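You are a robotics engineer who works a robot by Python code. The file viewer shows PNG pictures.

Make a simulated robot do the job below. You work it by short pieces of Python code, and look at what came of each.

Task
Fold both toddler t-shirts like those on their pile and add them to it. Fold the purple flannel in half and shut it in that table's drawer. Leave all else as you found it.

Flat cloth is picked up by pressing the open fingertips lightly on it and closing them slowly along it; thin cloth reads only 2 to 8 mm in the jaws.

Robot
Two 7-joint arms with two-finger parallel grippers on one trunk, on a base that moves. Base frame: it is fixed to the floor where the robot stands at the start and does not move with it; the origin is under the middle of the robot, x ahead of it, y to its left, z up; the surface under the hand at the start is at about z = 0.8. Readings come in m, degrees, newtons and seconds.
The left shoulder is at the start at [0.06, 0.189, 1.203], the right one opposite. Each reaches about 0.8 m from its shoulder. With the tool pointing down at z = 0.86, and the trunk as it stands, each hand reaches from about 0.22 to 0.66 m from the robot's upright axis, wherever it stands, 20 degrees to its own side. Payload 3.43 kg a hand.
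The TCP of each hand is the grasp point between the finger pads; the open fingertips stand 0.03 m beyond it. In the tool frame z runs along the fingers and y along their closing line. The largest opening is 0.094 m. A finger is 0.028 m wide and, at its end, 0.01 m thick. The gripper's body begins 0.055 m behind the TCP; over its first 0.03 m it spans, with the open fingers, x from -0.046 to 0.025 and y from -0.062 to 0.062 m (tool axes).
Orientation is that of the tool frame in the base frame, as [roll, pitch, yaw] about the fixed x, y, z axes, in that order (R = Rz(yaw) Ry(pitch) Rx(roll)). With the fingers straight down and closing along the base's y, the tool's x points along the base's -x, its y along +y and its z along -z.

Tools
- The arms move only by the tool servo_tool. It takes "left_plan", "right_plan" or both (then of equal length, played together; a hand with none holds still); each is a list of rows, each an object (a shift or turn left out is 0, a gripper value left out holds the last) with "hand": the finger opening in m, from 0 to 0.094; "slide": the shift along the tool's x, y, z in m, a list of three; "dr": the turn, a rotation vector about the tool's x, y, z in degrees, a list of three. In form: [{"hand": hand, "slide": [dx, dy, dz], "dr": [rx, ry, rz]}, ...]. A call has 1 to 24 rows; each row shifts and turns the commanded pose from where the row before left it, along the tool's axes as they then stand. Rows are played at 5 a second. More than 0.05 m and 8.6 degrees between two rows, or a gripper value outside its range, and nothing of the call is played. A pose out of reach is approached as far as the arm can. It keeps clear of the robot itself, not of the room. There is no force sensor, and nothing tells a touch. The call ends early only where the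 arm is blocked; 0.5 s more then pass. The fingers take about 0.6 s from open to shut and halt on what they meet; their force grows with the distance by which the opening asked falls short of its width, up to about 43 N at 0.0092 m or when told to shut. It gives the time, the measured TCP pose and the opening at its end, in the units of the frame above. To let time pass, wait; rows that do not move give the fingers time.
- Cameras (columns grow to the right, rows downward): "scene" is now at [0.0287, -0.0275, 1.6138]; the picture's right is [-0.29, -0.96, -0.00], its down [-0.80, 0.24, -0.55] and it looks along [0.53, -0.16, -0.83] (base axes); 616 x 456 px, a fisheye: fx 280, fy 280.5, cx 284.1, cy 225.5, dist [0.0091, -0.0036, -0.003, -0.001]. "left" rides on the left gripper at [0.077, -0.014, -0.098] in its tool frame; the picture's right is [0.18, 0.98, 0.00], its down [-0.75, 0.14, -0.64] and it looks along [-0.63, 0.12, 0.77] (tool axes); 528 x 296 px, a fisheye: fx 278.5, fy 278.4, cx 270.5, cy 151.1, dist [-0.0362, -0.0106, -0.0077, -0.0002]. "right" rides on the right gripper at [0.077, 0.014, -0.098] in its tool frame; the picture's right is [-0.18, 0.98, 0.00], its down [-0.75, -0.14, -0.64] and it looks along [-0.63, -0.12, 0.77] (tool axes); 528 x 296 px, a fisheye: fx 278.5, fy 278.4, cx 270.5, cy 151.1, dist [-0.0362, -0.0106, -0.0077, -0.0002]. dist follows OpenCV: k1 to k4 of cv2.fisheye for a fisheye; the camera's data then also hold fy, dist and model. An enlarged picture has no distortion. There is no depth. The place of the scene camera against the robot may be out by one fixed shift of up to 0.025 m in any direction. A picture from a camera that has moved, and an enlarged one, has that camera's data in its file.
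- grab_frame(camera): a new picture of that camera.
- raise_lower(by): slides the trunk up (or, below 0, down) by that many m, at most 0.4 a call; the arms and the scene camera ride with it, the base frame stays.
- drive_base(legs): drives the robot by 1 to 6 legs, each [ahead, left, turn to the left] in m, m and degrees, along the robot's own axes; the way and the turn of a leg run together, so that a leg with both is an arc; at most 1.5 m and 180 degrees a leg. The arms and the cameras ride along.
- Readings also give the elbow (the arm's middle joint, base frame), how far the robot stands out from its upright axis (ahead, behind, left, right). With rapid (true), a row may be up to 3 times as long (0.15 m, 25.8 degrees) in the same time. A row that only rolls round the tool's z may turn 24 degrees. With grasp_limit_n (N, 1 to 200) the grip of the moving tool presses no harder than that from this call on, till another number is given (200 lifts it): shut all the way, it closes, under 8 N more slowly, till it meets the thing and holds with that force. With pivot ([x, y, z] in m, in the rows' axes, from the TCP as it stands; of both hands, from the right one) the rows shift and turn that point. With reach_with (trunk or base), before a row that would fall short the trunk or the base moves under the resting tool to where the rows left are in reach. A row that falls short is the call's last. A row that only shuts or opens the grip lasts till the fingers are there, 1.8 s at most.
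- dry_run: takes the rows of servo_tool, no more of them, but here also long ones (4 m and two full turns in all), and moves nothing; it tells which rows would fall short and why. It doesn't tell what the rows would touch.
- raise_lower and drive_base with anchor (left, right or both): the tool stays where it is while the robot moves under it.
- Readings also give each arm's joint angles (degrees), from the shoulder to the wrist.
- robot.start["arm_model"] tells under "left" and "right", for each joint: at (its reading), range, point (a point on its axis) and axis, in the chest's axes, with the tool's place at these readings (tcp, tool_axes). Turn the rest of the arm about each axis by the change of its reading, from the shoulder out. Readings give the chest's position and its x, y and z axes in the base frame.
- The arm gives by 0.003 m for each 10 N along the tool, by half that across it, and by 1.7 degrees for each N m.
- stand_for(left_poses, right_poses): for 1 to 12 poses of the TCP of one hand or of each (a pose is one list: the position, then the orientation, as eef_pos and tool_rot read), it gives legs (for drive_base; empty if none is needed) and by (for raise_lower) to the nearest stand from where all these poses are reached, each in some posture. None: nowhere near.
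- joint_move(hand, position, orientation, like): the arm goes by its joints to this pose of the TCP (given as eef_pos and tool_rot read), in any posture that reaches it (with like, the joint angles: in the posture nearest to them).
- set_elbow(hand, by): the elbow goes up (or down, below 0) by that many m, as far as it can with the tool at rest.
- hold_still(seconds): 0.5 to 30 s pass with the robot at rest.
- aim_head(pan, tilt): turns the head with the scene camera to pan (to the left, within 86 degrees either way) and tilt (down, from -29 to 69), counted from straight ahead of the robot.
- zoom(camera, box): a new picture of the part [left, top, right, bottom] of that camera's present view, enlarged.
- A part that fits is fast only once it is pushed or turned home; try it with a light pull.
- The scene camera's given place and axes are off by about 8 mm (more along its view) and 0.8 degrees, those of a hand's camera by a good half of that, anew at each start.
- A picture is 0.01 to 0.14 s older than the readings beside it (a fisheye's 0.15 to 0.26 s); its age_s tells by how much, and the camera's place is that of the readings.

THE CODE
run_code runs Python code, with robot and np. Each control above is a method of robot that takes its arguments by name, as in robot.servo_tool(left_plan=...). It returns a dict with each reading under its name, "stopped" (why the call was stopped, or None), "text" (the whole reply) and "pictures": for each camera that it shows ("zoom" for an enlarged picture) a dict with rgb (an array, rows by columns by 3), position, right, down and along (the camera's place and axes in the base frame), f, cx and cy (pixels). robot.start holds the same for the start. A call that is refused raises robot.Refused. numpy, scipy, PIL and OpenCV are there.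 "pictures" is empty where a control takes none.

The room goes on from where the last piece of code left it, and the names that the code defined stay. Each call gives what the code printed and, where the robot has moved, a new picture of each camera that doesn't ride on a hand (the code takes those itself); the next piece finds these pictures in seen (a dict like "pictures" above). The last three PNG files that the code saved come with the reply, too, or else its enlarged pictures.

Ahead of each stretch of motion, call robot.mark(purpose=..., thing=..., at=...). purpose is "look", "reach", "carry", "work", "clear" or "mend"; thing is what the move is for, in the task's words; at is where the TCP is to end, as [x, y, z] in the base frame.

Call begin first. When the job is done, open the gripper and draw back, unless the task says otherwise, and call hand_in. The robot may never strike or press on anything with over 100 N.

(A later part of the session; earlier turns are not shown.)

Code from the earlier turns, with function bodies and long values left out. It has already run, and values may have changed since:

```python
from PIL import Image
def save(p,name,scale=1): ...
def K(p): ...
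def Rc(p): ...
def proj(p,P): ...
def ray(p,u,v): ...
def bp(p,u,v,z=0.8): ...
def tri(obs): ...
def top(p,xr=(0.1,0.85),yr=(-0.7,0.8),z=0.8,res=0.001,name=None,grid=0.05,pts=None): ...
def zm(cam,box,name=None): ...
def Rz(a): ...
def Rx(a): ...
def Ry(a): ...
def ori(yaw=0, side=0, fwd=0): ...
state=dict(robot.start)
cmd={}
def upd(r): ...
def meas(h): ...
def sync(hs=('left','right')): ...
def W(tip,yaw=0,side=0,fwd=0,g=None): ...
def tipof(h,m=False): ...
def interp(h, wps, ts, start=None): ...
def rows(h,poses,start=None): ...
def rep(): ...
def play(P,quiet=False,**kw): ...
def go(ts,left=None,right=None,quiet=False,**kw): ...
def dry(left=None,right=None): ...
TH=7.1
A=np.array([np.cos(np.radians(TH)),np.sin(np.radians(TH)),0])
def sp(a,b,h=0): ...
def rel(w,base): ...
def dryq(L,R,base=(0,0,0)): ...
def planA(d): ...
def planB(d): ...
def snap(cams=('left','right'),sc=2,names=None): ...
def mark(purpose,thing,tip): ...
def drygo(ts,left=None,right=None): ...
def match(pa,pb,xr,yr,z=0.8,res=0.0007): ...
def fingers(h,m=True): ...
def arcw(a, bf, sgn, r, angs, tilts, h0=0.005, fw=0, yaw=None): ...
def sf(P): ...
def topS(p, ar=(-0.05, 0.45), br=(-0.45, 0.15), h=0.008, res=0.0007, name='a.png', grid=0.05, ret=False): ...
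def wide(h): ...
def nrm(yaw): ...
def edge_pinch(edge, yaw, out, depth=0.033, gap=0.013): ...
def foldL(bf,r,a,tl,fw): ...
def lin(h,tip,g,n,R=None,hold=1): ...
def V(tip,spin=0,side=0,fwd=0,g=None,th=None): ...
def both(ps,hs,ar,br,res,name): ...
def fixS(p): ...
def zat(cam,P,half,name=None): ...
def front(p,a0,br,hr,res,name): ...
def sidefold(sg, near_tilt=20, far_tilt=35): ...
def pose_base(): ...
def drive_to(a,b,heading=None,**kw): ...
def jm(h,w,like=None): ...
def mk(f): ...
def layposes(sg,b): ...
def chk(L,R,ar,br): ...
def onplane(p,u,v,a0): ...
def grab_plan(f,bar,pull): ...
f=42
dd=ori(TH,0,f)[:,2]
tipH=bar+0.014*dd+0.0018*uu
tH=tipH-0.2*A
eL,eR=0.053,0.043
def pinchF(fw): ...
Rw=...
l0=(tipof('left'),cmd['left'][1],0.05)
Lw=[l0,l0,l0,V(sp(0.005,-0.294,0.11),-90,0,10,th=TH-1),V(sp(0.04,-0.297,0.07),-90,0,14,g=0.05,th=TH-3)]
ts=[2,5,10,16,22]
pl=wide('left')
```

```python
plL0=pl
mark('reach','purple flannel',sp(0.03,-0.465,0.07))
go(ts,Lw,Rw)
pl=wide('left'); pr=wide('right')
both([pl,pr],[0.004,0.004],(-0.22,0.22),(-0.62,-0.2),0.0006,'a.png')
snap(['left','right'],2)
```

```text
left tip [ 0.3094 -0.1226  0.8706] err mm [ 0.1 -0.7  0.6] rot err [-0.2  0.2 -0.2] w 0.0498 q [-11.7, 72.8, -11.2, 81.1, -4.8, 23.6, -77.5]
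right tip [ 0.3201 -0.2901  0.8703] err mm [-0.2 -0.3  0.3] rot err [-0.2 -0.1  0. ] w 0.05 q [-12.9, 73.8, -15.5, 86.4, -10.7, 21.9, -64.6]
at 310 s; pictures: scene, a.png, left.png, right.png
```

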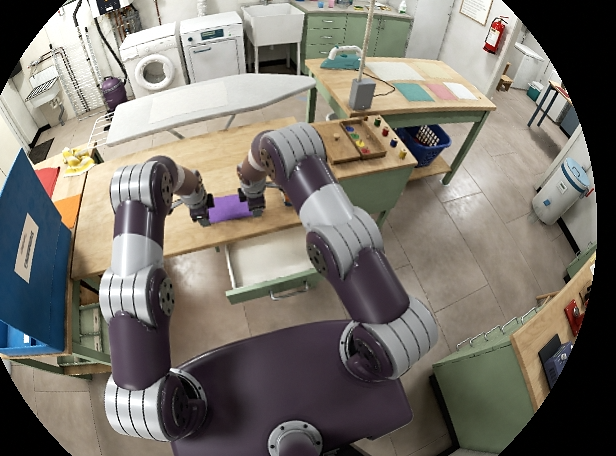

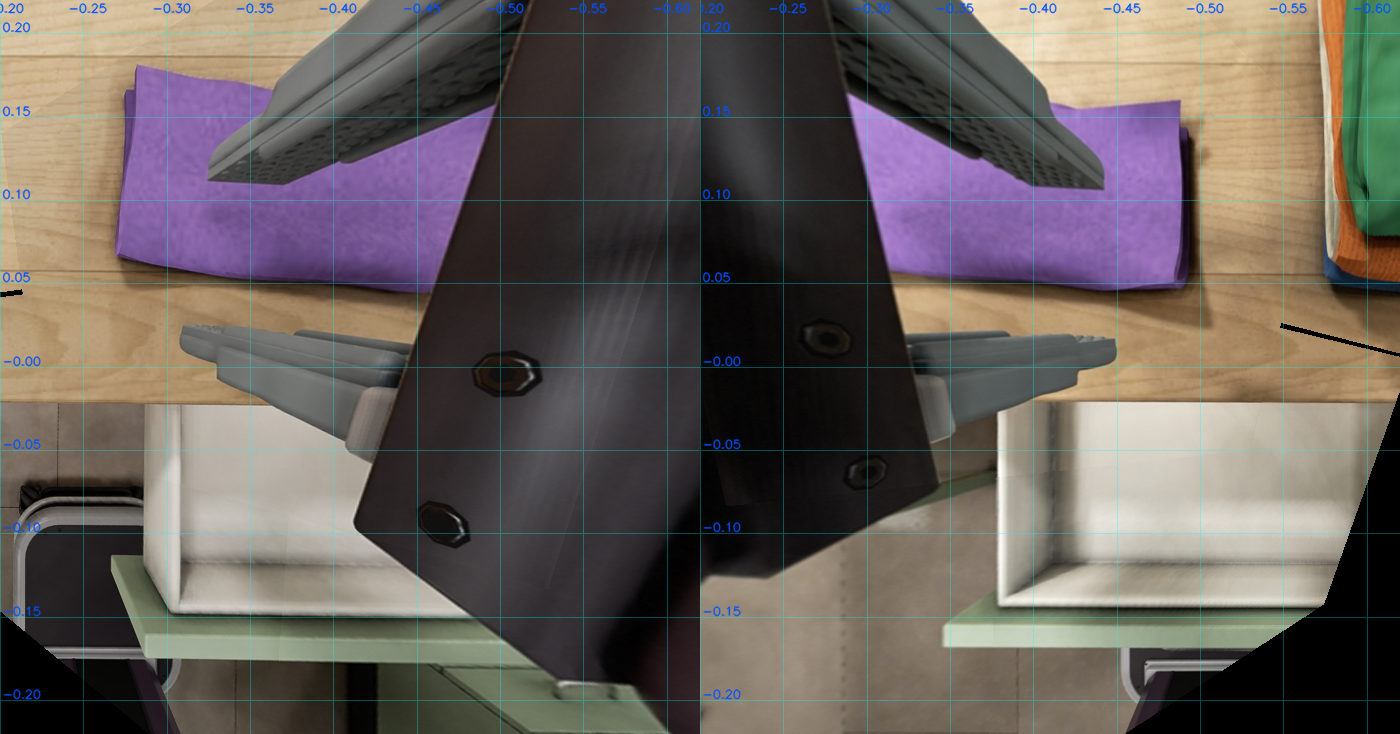

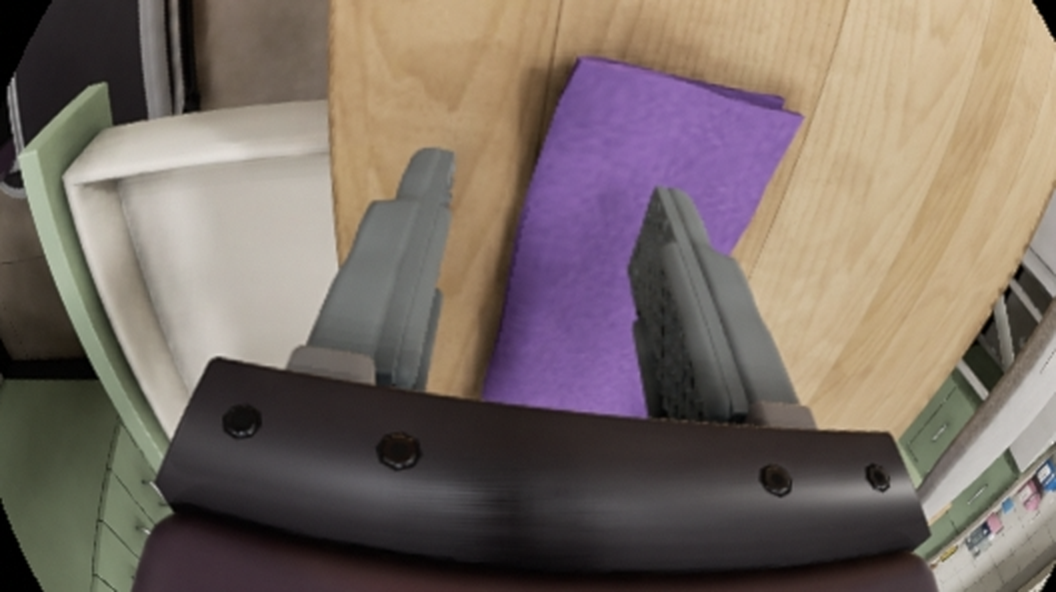

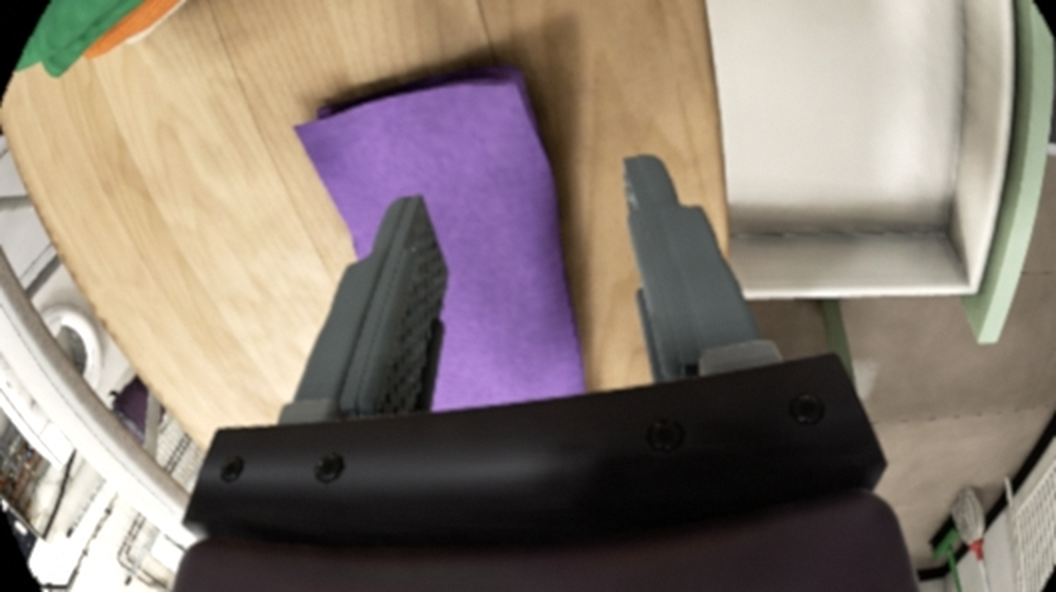

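```python
def tri2(obs):
    M=np.zeros((3,3));bb=np.zeros(3);L=[]
    for p,a,b in obs:
        o=np.array(p['position']); d=sp(a,b,0.004)-o; d/=np.linalg.norm(d); m=np.eye(3)-np.outer(d,d); M+=m; bb+=m@o; L.append((o,d))
    X=np.linalg.solve(M,bb); return sf(X),[round(float(np.linalg.norm(np.cross(d,X-o))),4) for o,d in L]
print(sf(pl[0]['position']),sf(pr[0]['position']))
print('floor corner',tri2([(pl[0],-0.117,-0.308),(pr[0],-0.118,-0.417)]))
print('floor corner',tri2([(plL0[0],-0.137,-0.313),(pr[0],-0.118,-0.417)]))
print('rim corner',tri2([(pl[0],-0.147,-0.308),(pr[0],-0.142,-0.380)]))
print('panel top outer',tri2([(pl[0],-0.174,-0.288),(pr[0],-0.167,-0.346)]))
print('flannel far-left',tri2([(pl[0],0.181,-0.282),(plL0[0],0.181,-0.282)]))
both([pl,pr],[-0.12,-0.12],(-0.25,0.05),(-0.75,-0.27),0.0007,'a.png')
both([pl,pr],[0.006,0.006],(0.0,0.2),(-0.52,-0.25),0.0004,'b.png')
ps=zat('scene',sp(0.0,-0.45,0),70,'s.png')
```

```text
[ 0.0003 -0.2171  0.1929] [-0.0202 -0.5388  0.1905]
floor corner (array([-0.172 , -0.3533, -0.0913]), [0.0036, 0.0036])
floor corner (array([-0.174 , -0.3515, -0.0954]), [0.0035, 0.0035])
rim corner (array([-0.1821, -0.3324, -0.0487]), [0.0048, 0.0048])
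panel top outer (array([-0.2038, -0.3019, -0.0352]), [0.0047, 0.0047])
flannel far-left (array([ 0.181, -0.282,  0.004]), [0.0, 0.0])
scene (250, 228) [180, 158, 320, 298]
at 310 s; pictures: tmp.png, b.png, s.png
```

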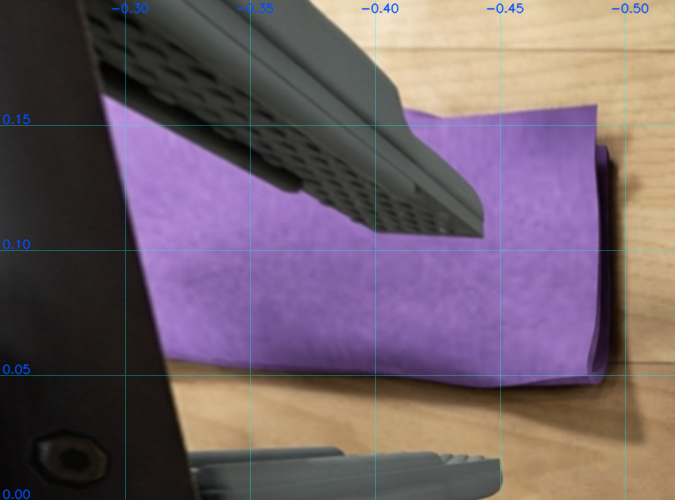

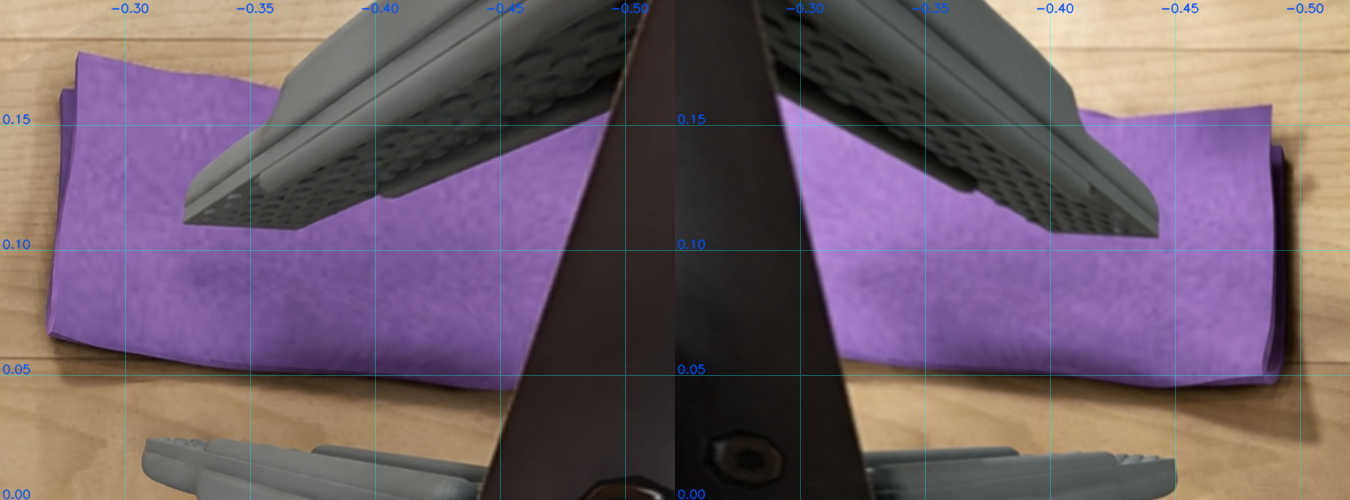

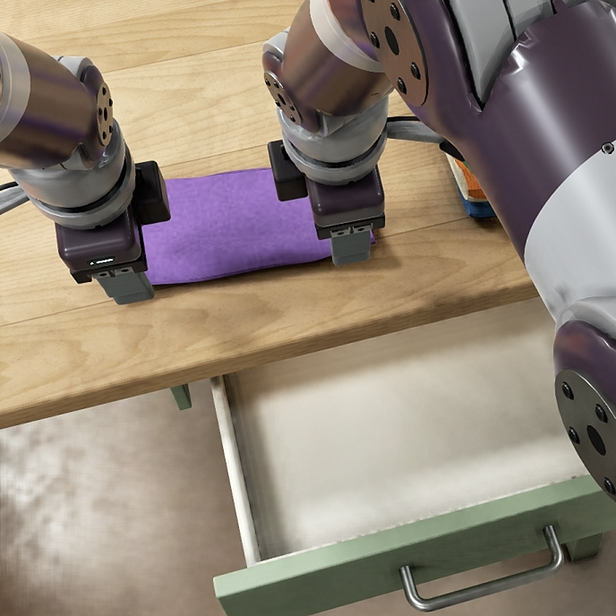

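```python
qR=zat('right',sp(-0.178,-0.337,-0.08),36,'r.png')
qL=zat('left',sp(-0.178,-0.337,-0.075),36,'l.png')
print(qR['rgb'].shape,qL['rgb'].shape)
```

```text
right (481, 128) [444, 91, 516, 163]
left (49, 83) [12, 47, 84, 119]
(528, 528, 3) (528, 528, 3)
at 310 s; pictures: r.png, l.png
```

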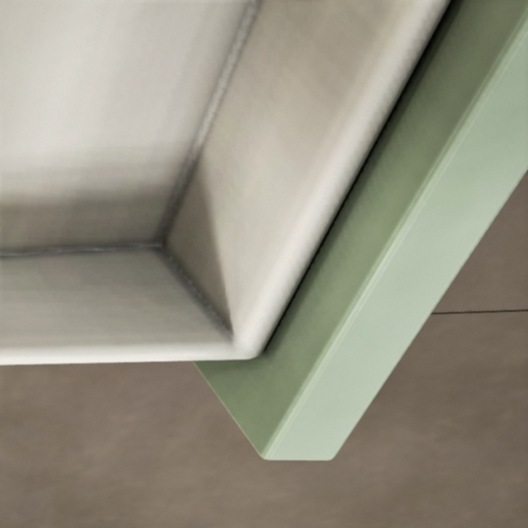

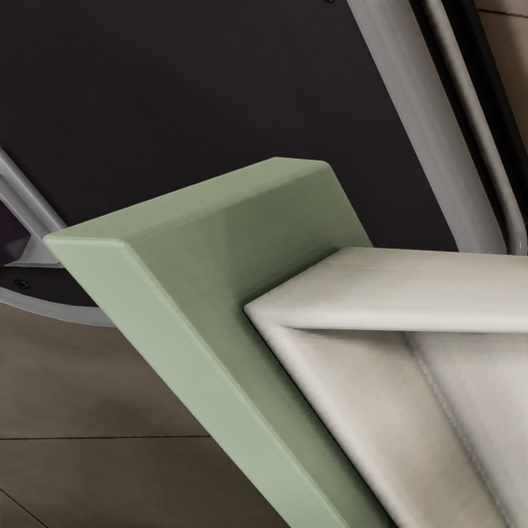

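```python
def T(obs):
    X,e=tri(obs); return sf(X).round(4),np.round(e,4)
print('panel top outer',T([(qR,333,460),(qL,44,238)]))
print('panel top inner',T([(qR,265,460),(qL,127,238)]))
print('box outer top corner',T([(qR,258,360),(qL,243,305)]))
print('box inner top corner',T([(qR,236,343),(qL,285,327)]))
def at_a(p,u,v,a):
    o=sf(p['position']); d=sf(np.array(p['position'])+ray(p,u,v))-o; return (o+d*(a-o[0])/d[0]).round(4)
def at_b(p,u,v,b):
    o=sf(p['position']); d=sf(np.array(p['position'])+ray(p,u,v))-o; return (o+d*(b-o[1])/d[1]).round(4)
for h in (-0.05,-0.055,-0.06):
    c=sf(bp(qR,236,343,0.8+h)); print(h,c,at_a(qR,163,246,c[0]),at_b(qR,163,246,c[1]))
    c=sf(bp(qL,243,305,0.8+h)); print('   L outer',c,at_a(qL,346,248,c[0]),at_b(qL,346,248,c[1]))
c=sf(bp(qL,127,238,0.8-0.036)); print('panel',c,at_a(qL,328,162,c[0]),at_b(qL,328,162,c[1]))
eL,eR=0.060,0.046
fw=7
Lp=[V(sp(eL+0.008,-0.297,0.03),-90,0,fw+3,g=0.05,th=TH-5),V(sp(eL+0.010,-0.297,0.0015),-90,0,fw,th=TH-5),V(sp(eL+0.020,-0.298,-0.0005),-90,0,fw,th=TH-5)]
Rp=[V(sp(eR+0.008,-0.462,0.03),90,0,fw+3,g=0.05,th=TH-2),V(sp(eR+0.010,-0.462,0.0015),90,0,fw,th=TH-2),V(sp(eR+0.020,-0.462,-0.0005),90,0,fw,th=TH-2)]
print(drygo([4,8,12],Lp,Rp))
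```

```text
panel top outer (array([-0.2051, -0.3013, -0.0359]), array([0.004, 0.004]))
panel top inner (array([-0.1894, -0.3008, -0.0367]), array([0.0033, 0.0033]))
box outer top corner (array([-0.1865, -0.3268, -0.0529]), array([0.0039, 0.0039]))
box inner top corner (array([-0.1791, -0.334 , -0.0524]), array([0.004, 0.004]))
-0.05 [-0.1728 -0.3383 -0.05  ] [-0.1728 -0.3392 -0.1005] [-0.1735 -0.3383 -0.1018]
   L outer [-0.1892 -0.3263 -0.05  ] [-0.1892 -0.3274 -0.108 ] [-0.1873 -0.3263 -0.1049]
-0.055 [-0.176  -0.3341 -0.055 ] [-0.176  -0.335  -0.1066] [-0.1767 -0.3341 -0.1079]
   L outer [-0.1931 -0.3286 -0.055 ] [-0.1931 -0.3297 -0.1142] [-0.1912 -0.3286 -0.1112]
-0.06 [-0.1792 -0.3299 -0.06  ] [-0.1792 -0.3308 -0.1127] [-0.1799 -0.3299 -0.114 ]
   L outer [-0.197  -0.3308 -0.06  ] [-0.197  -0.332  -0.1204] [-0.195  -0.3308 -0.1172]
panel [-0.1931 -0.3011 -0.036 ] [-0.1931 -0.3021 -0.1305] [-0.1908 -0.3011 -0.1266]
every row is in reach
True
at 310 s; pictures: scene
```

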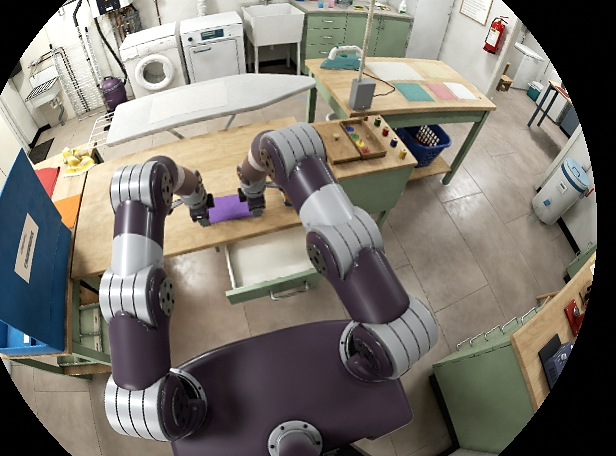

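```python
mark('reach','purple flannel',Rp[1][0])
go([4,8],Lp[:2],Rp[:2])
play({'left':lin('left',Lp[2][0],0.0,8),'right':lin('right',Rp[2][0],0.0,8)})
s=snap(['left','right'],2)
```

```text
left tip [ 0.3397 -0.1176  0.8053] err mm [0.4 0.4 3.8] rot err [ 0.1 -0.2 -0. ] w 0.0498 q [-10.7, 96.0, -14.7, 46.1, -1.2, 45.4, -83.6]
right tip [ 0.3464 -0.282   0.8054] err mm [0.8 1.6 3.9] rot err [-0.1  0.1  0.1] w 0.0501 q [-11.6, 93.9, -17.0, 55.2, -2.6, 41.2, -74.6]
left tip [ 0.349  -0.1193  0.8056] err mm [-0.4 -1.5  6.1] rot err [ 0.1 -0.3 -0.1] w 0.0078 q [-10.6, 103.5, -16.0, 31.2, -1.0, 54.0, -84.0]
right tip [ 0.3556 -0.2795  0.8046] err mm [-0.2  2.8  5.1] rot err [ 0.  -0.3 -0.1] w 0.0118 q [-11.5, 97.7, -17.7, 47.3, -2.4, 45.6, -74.7]
at 314 s; pictures: scene, left.png, right.png
```

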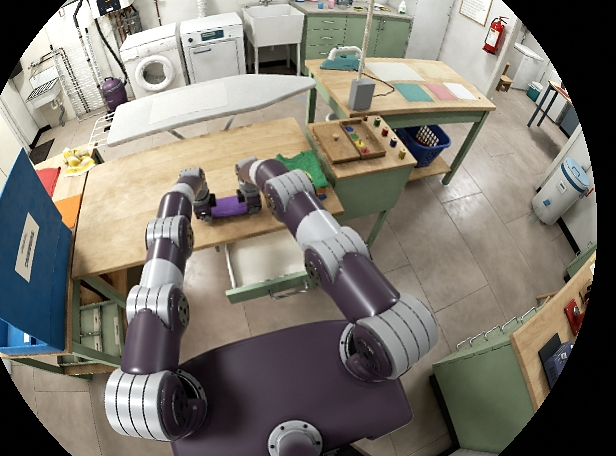

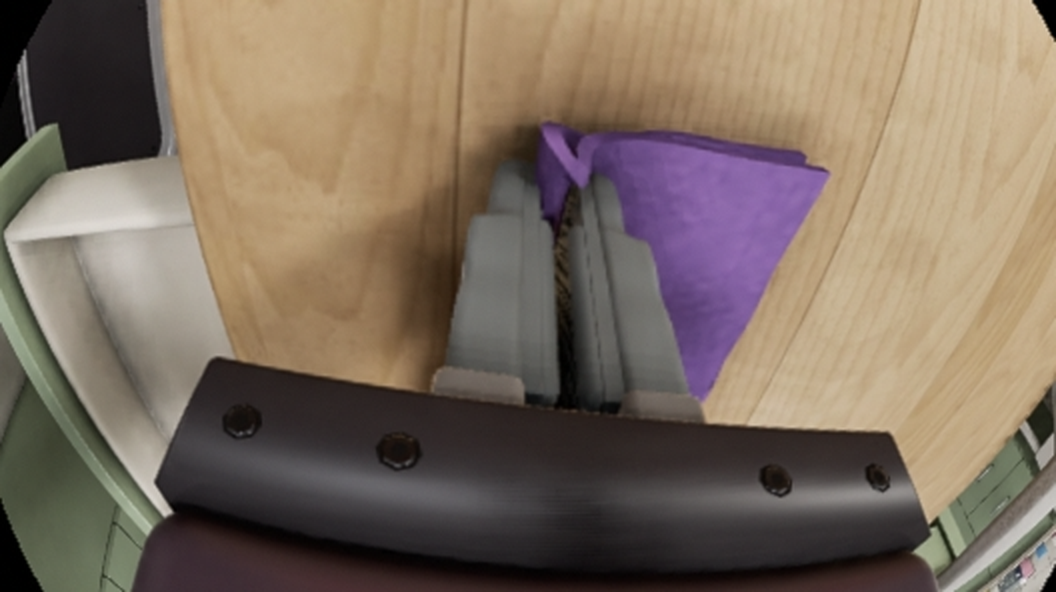

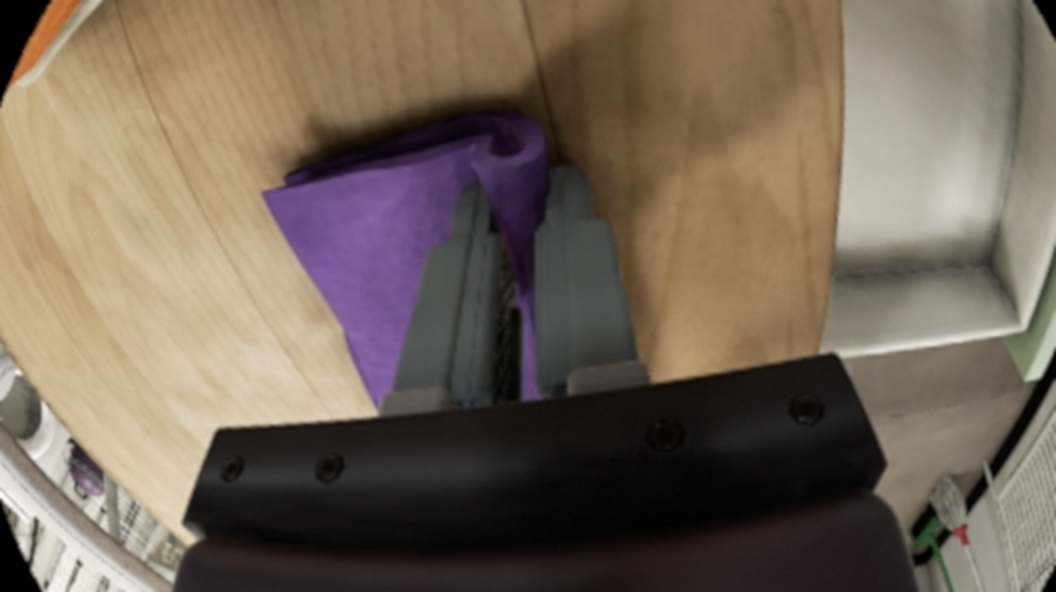

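```python
def pair(a,bc,h,fw,g=None,da=0.0,dth=0.0,sep=0.164):
    return V(sp(a+da/2,bc+sep/2,h),-90,0,fw,g=g,th=TH+dth),V(sp(a-da/2,bc-sep/2,h),90,0,fw,g=g,th=TH+dth)
def pairs(L): 
    x=[pair(*l) if not isinstance(l,dict) else pair(**l) for l in L]; return [i[0] for i in x],[i[1] for i in x]
C1=[(0.072,-0.380,0.035,9,None,0.013,-3.5),(0.055,-0.383,0.095,12,None,0.008,-2),(-0.005,-0.41,0.115,14,None,0.002,0),(-0.06,-0.47,0.085,14),(-0.068,-0.495,0.03,14)]
Lw,Rw=pairs(C1); ts=[3,7,11,16,20]
ok=drygo(ts,Lw,Rw)
C2=C1[2:]+[(-0.066,-0.495,-0.005,14),(-0.095,-0.495,-0.055,11),(-0.125,-0.495,-0.087,7),(-0.135,-0.495,-0.095,5)]
L2,R2=pairs(C2); ok2=drygo([6,10,13,15,19,22,24],L2,R2)
if ok and ok2:
    mark('carry','purple flannel',Rw[-1][0])
    go(ts,Lw,Rw)
    s=snap(['left','right'],2); zat('scene',sp(-0.08,-0.495,-0.03),70,'s.png')
```

```text
every row is in reach
every row is in reach
left tip [ 0.2164 -0.2537  0.8299] err mm [-0.2 -3.4 -0.1] rot err [-0.1  0.1 -0.2] w 0.0054 q [-30.2, 71.0, -9.7, 96.8, -35.7, 11.9, -25.8]
right tip [ 0.2362 -0.413   0.8306] err mm [-0.6 -0.1  0.6] rot err [ 0.2 -0.1 -0.3] w 0.0055 q [0.9, 50.1, 23.0, 93.7, -15.6, -1.0, -74.9]
scene (269, 248) [198, 178, 338, 318]
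at 319 s; pictures: scene, left.png, right.png, s.png
```

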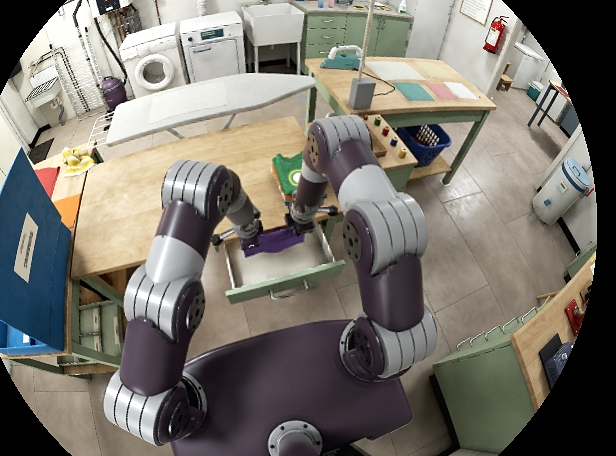

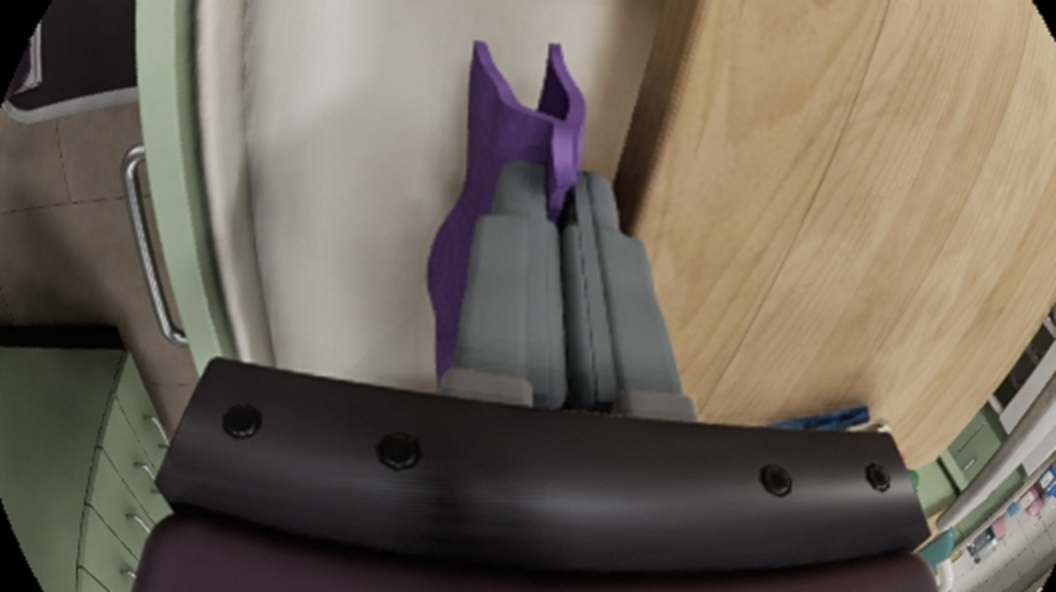

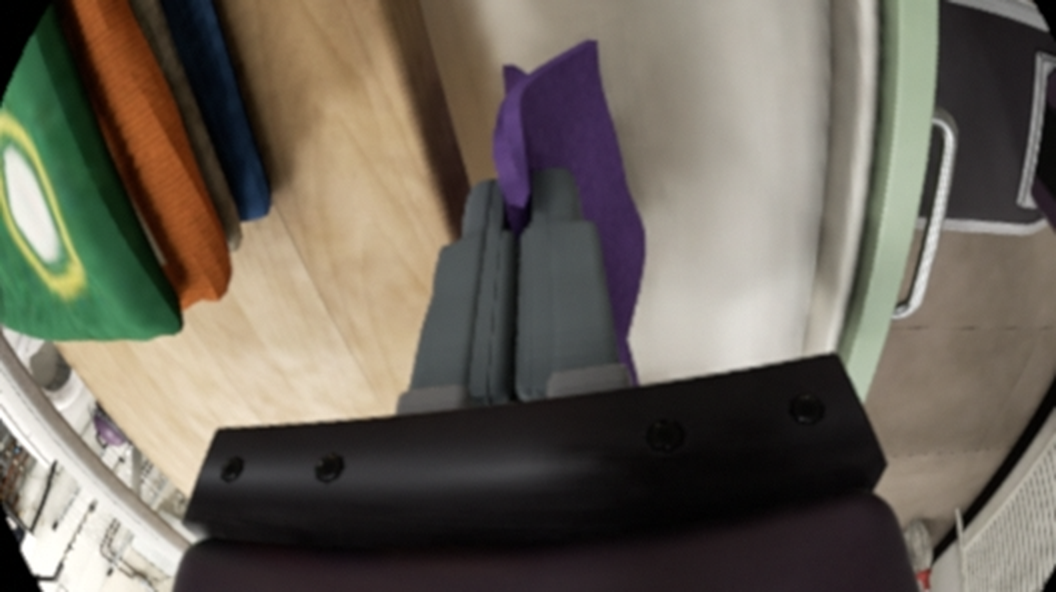

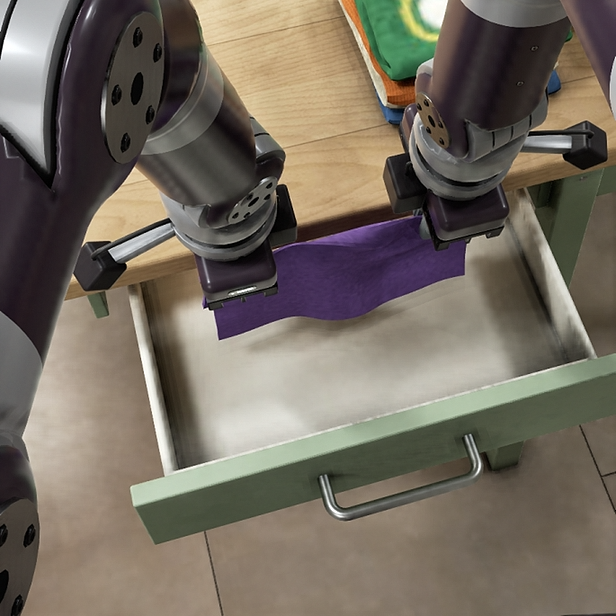

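```python
qs=zat('scene',sp(-0.08,-0.495,-0.03),45,'s.png')
qL=zat('left',sp(-0.068,-0.42,-0.03),70,'l.png')
qR=zat('right',sp(-0.068,-0.57,-0.03),70,'r.png')
print(sf(qs['position']),sf(qL['position']),sf(qR['position']))
for nm,p,u,v,b in (('Lnear',s['left'],240,21,-0.385),('Lfar',s['left'],277,22,-0.385),('Rnear',s['right'],298,20,-0.605),('Rfar',s['right'],253,33,-0.605)):
    print(nm,at_b(p,u,v,b))
print('bulge',at_b(s['left'],214,135,-0.495),at_b(s['right'],323,120,-0.495),T([(s['left'],214,135),(s['right'],323,120)]))
```

```text
scene (269, 248) [223, 203, 313, 293]
left (250, 70) [180, 0, 320, 140]
right (291, 73) [221, 2, 361, 142]
[-0.5379 -0.3922  0.8106] [-0.1131 -0.3377  0.1525] [-0.1139 -0.6538  0.1506]
Lnear [-0.0795 -0.385  -0.0397]
Lfar [-0.05   -0.385  -0.0482]
Rnear [-0.0755 -0.605  -0.0487]
Rfar [-0.0478 -0.605  -0.0254]
bulge [-0.0886 -0.495  -0.0503] [-0.0806 -0.495  -0.0765] (array([-0.0848, -0.5049, -0.0626]), array([0.0022, 0.0022]))
at 319 s; pictures: s.png, l.png, r.png
```

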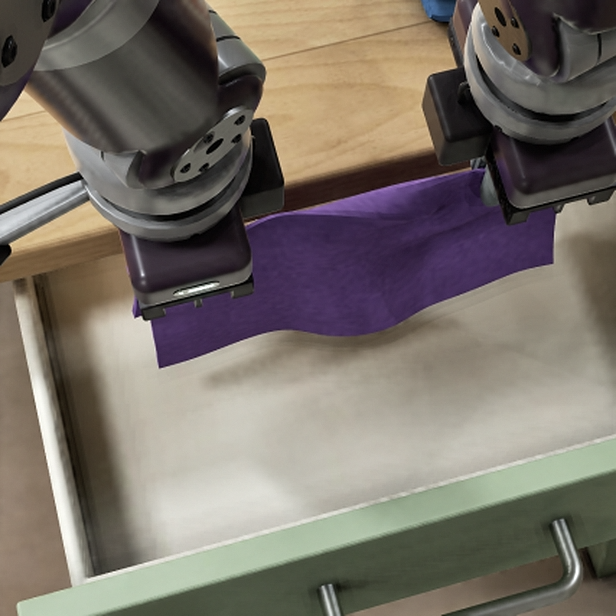

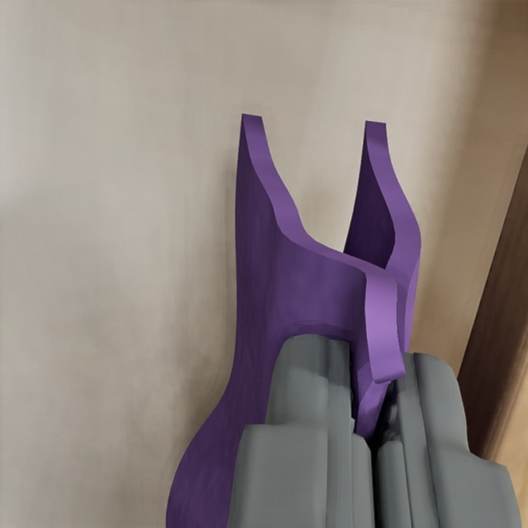

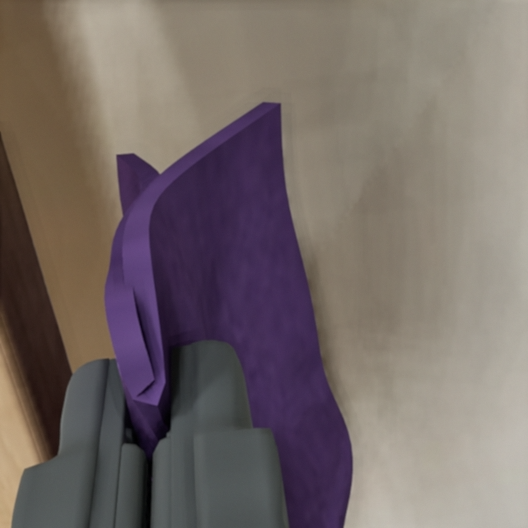

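```python
print('Lnear',T([(qL,243,115),(qs,160,368)]))
print('Rnear',T([(qR,280,103),(qs,553,263)]))
C2=[(-0.052,-0.495,0.008,17,None,0,0,0.166),(-0.052,-0.495,-0.010,17,None,0,0,0.166),(-0.085,-0.495,-0.026,15,None,0,0,0.166),(-0.115,-0.495,-0.055,11,None,0,0,0.166),(-0.135,-0.495,-0.082,7,None,0,0,0.166),(-0.143,-0.495,-0.095,5,None,0,0,0.166)]
L2,R2=pairs(C2); ts2=[3,5,8,12,16,19]; print(drygo(ts2,L2,R2))
```

```text
Lnear (array([-0.074 , -0.3908, -0.0633]), array([0.0003, 0.0003]))
Rnear (array([-0.0765, -0.605 , -0.0545]), array([0.0024, 0.0024]))
every row is in reach
True
at 319 s; pictures: scene
```

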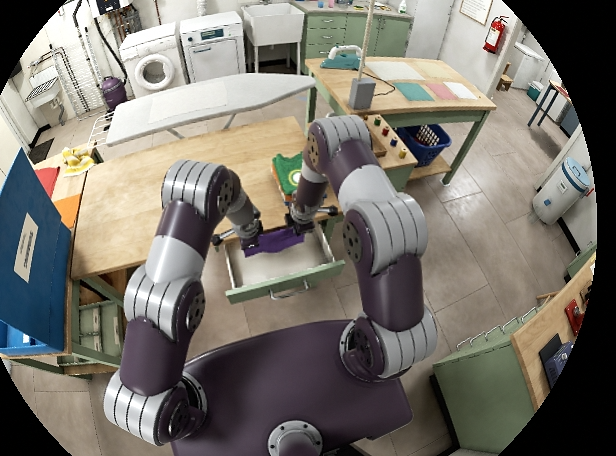

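```python
C2=[(-0.052,-0.495,0.010,17,None,0,0,0.166),(-0.048,-0.495,-0.009,17,None,0,0,0.166),(-0.083,-0.495,-0.026,15,None,0,0,0.166),(-0.115,-0.495,-0.053,11,None,0,0,0.166),(-0.135,-0.495,-0.080,7,None,0,0,0.166),(-0.141,-0.495,-0.093,5,None,0,0,0.166)]
L2,R2=pairs(C2); ts2=[3,5,8,12,16,19]
if drygo(ts2,L2,R2):
    mark('carry','purple flannel',R2[-1][0])
    go(ts2,L2,R2)
    s=snap(['left','right'],2); zat('scene',sp(-0.08,-0.495,-0.06),70,'s.png')
```

```text
every row is in reach
left tip [ 0.1443 -0.2613  0.7102] err mm [ 0.1 -2.9  3.2] rot err [-0.2 -0.4 -0.2] w 0.0058 q [-32.7, 88.4, -10.8, 91.1, -22.8, 7.0, -35.1]
right tip [ 0.1653 -0.4215  0.7098] err mm [0.6 1.5 2.8] rot err [ 0.  -0.4 -0.1] w 0.0056 q [1.1, 60.6, 40.8, 73.7, -2.9, -0.6, -87.9]
scene (269, 252) [199, 182, 339, 322]
at 323 s; pictures: scene, left.png, right.png, s.png
```

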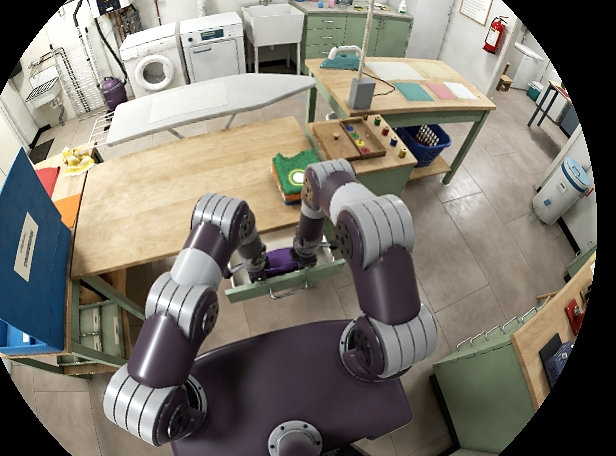

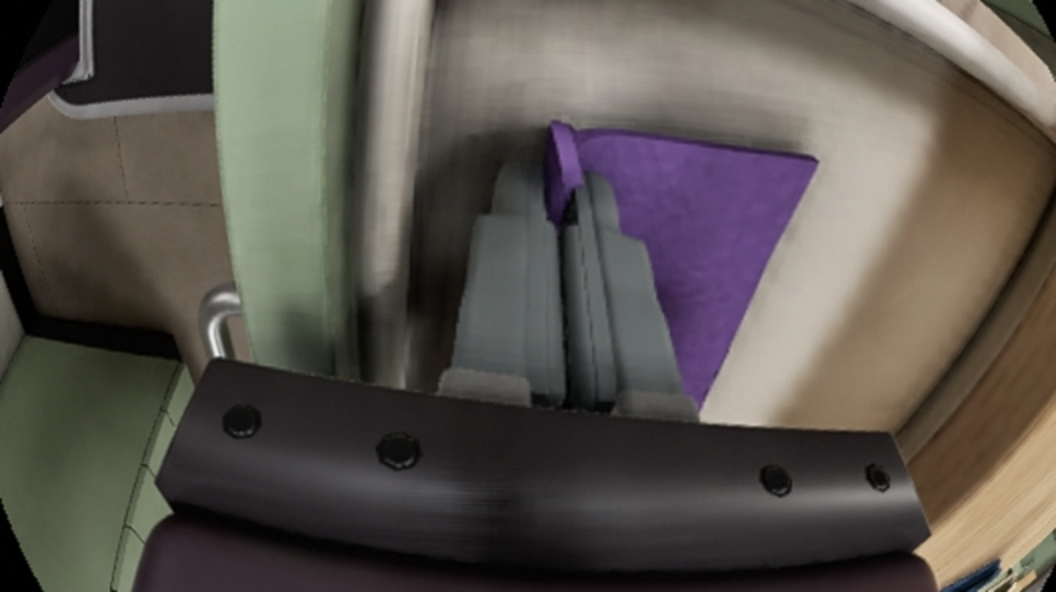

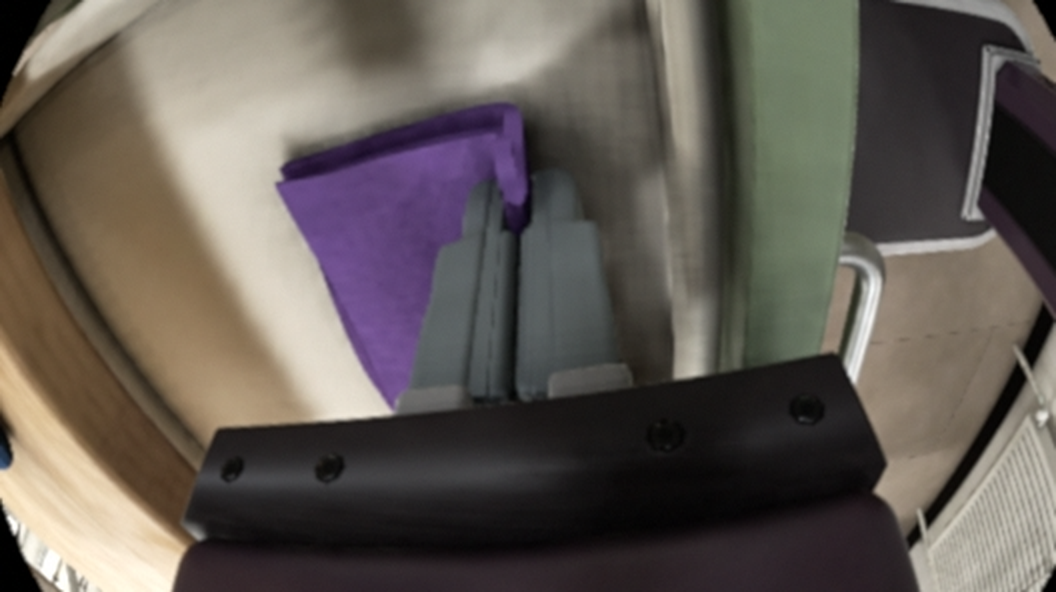

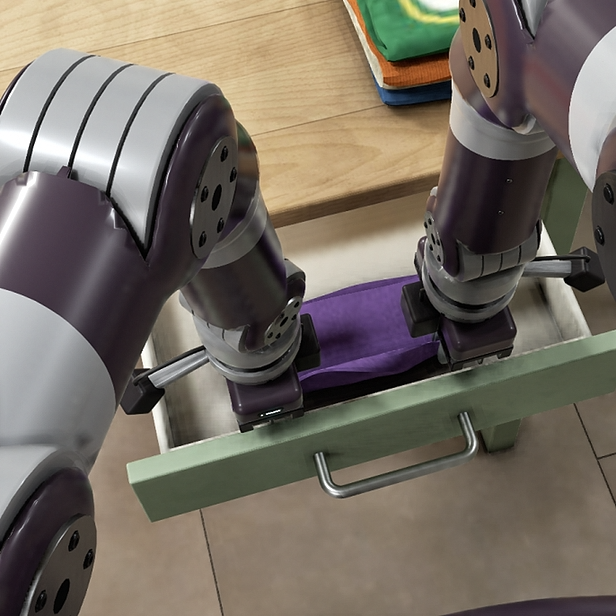

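```python
C3=[(-0.142,-0.495,-0.090,5,0.016,0,0,0.166),(-0.143,-0.495,-0.086,6,0.024,0,0,0.166),(-0.147,-0.495,-0.068,8,0.024,0,0,0.166),(-0.152,-0.495,-0.035,10,0.024,0,0,0.170),(-0.16,-0.495,0.015,13,0.024,0,0,0.19)]
L3,R3=pairs(C3); ts3=[2,4,7,10,13]
if drygo(ts3,L3,R3):
    mark('clear','purple flannel',R3[-1][0])
    go(ts3,L3,R3)
    s=snap(['left','right'],2); zat('scene',sp(-0.08,-0.495,-0.06),70,'s.png')
```

```text
every row is in reach
left tip [ 0.1222 -0.2502  0.8144] err mm [-1.5 -1.6 -0.6] rot err [ 0.2 -0.1 -0.1] w 0.0239 q [-35.4, 42.7, 40.9, 84.5, -81.4, 7.7, 25.8]
right tip [ 0.147  -0.4373  0.8143] err mm [-0.3 -0.  -0.7] rot err [ 0.  -0.2 -0.1] w 0.024 q [3.7, 37.9, 43.9, 98.7, -3.5, -13.8, -90.0]
scene (269, 253) [199, 182, 339, 322]
at 326 s; pictures: scene, left.png, right.png, s.png
```

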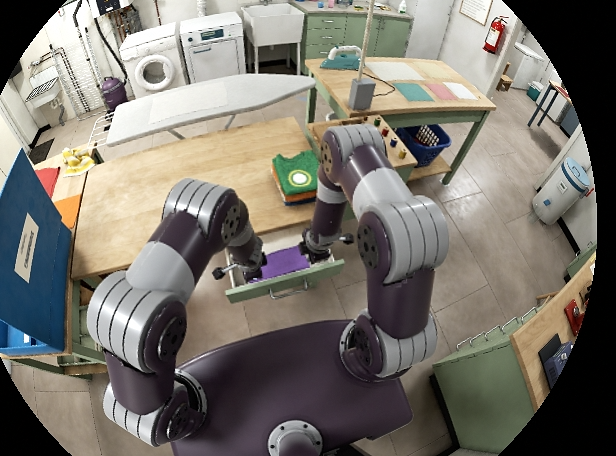

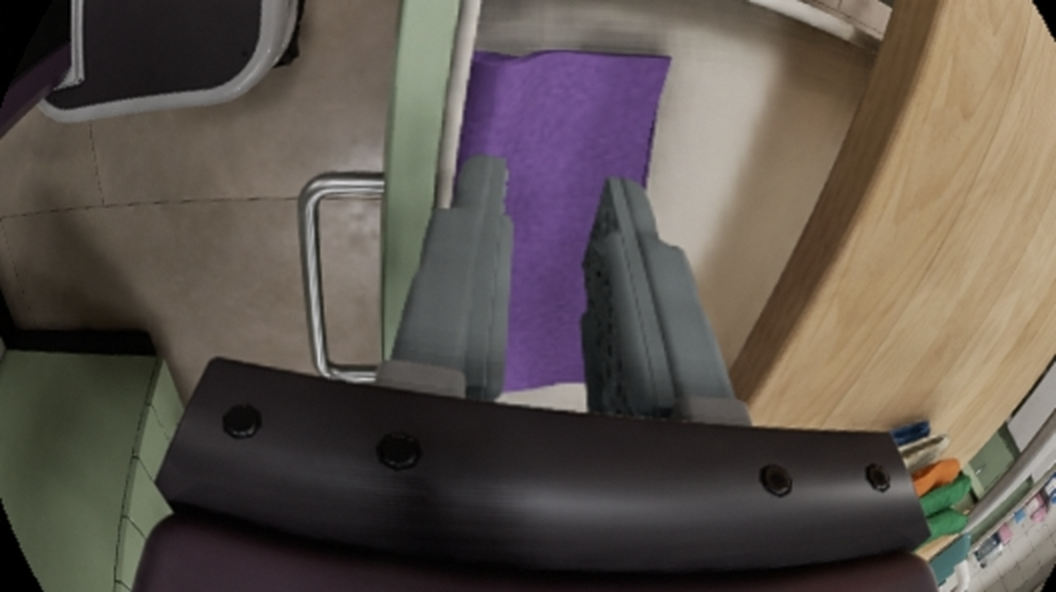

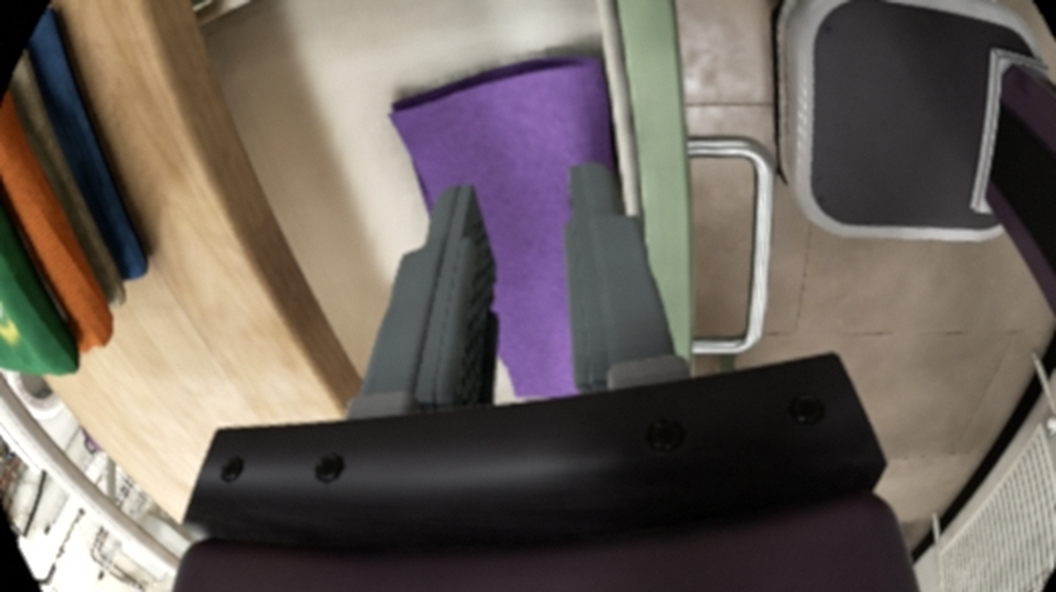

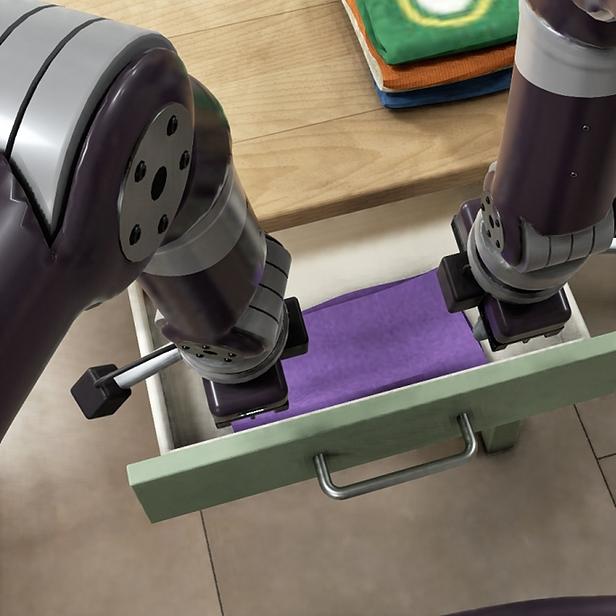

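```python
pl=wide('left'); pr=wide('right')
both([pl,pr],[-0.096,-0.096],(-0.22,-0.0),(-0.66,-0.34),0.0005,'a.png')
both([pl,pr],[-0.088,-0.088],(-0.32,-0.16),(-0.62,-0.38),0.0004,'b.png')
print(sf(pl[0]['position']),sf(pr[0]['position']))
zat('right',sp(-0.15,-0.60,-0.096),50,'r.png')
```

```text
[-0.2025 -0.3238  0.1366] [-0.2053 -0.6663  0.1358]
right (283, 32) [233, 0, 333, 82]
at 326 s; pictures: tmp.png, b.png, r.png
```

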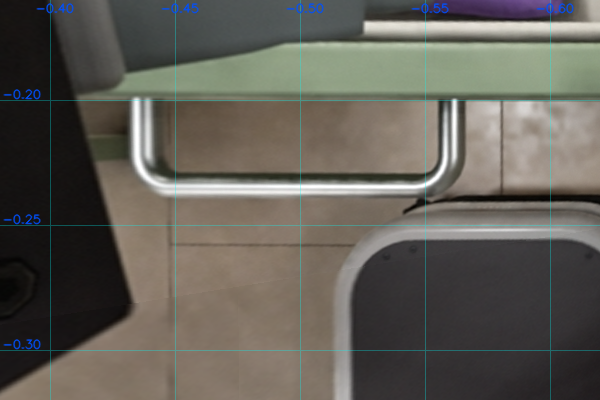

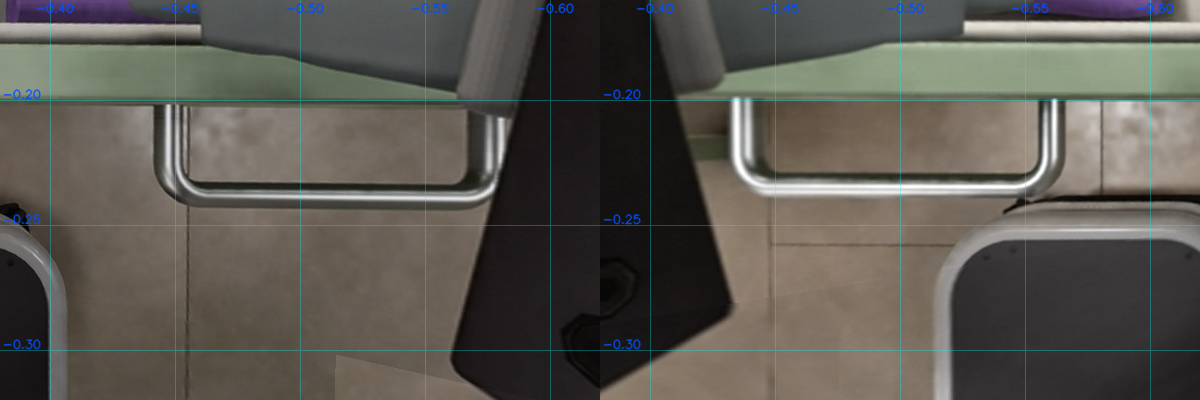

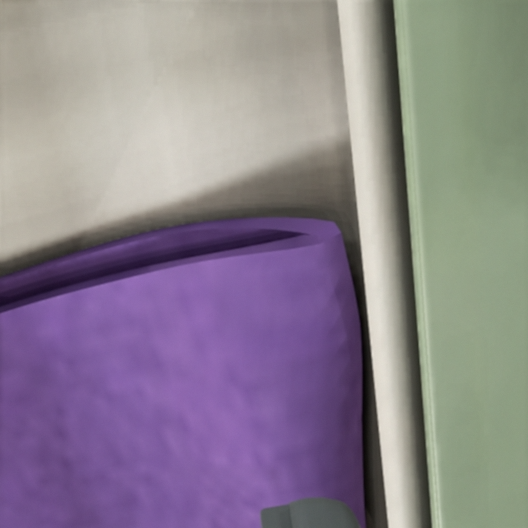

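View a.png

```text
The path a.png is not an absolute path, it should start with `/`. Maybe you meant /a.png?
```

```python
print(state['left_joint angles'],state['right_joint angles'])
a1=topS(pl,(-0.2,-0.02),(-0.65,-0.35),-0.096,0.0005,ret=True); a2=topS(pr,(-0.2,-0.02),(-0.65,-0.35),-0.096,0.0005,ret=True)
Image.fromarray(np.hstack([a1,a2])).save('a.png')
Rw=[V(sp(-0.215,-0.55,0.025),90,0,24,g=0.028),V(sp(-0.265,-0.515,-0.02),90,0,36),V(tH-0.04*dd,90,0,f),V(tH,90,0,f)]
Lw=[V(sp(-0.16,-0.37,0.045),-90,0,13),V(sp(-0.16,-0.32,0.08),-90,0,13),V(sp(-0.16,-0.27,0.10),-90,0,13),V(sp(-0.16,-0.24,0.11),-90,0,13,g=0.05)]
ts=[4,8,12,16]
print(drygo(ts,Lw,Rw))
```

```text
[-35.4, 42.7, 40.9, 84.5, -81.4, 7.7, 25.8] [3.7, 37.9, 43.9, 98.7, -3.5, -13.8, -90.0]
right hand would fall short: row 7, 8 (row 7: the arm would meet the robot's body; short by 0.018 m and 2.0 degrees; another posture of the arm reaches the last pose; with reach_with the robot looks for a place from which the rows are in reach)
False
at 326 s; pictures: scene, a.png
```

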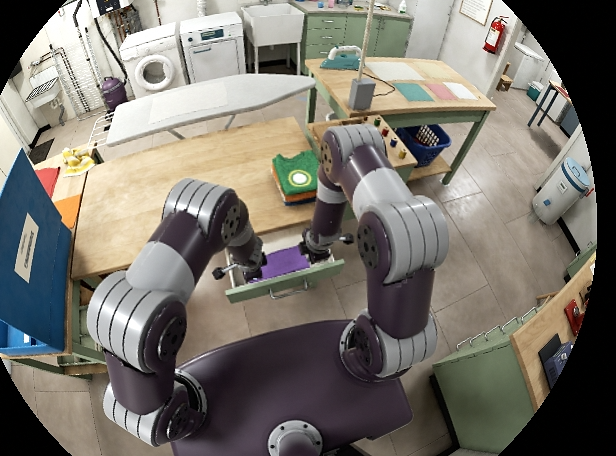

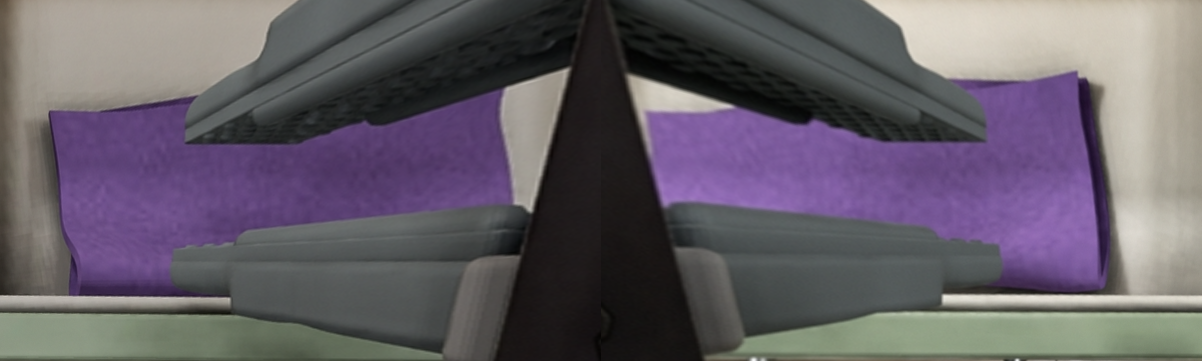

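```python
q1=zat('left',sp(-0.15,-0.39,-0.096),40,'l.png')
q2=zat('scene',sp(-0.13,-0.44,-0.09),30,'s.png')
q3=zat('right',sp(-0.10,-0.40,-0.096),40,'r.png')
```

```text
left (255, 33) [215, 0, 295, 72]
scene (259, 273) [228, 242, 288, 302]
right (271, 187) [230, 146, 310, 226]
at 326 s; pictures: l.png, s.png, r.png
```

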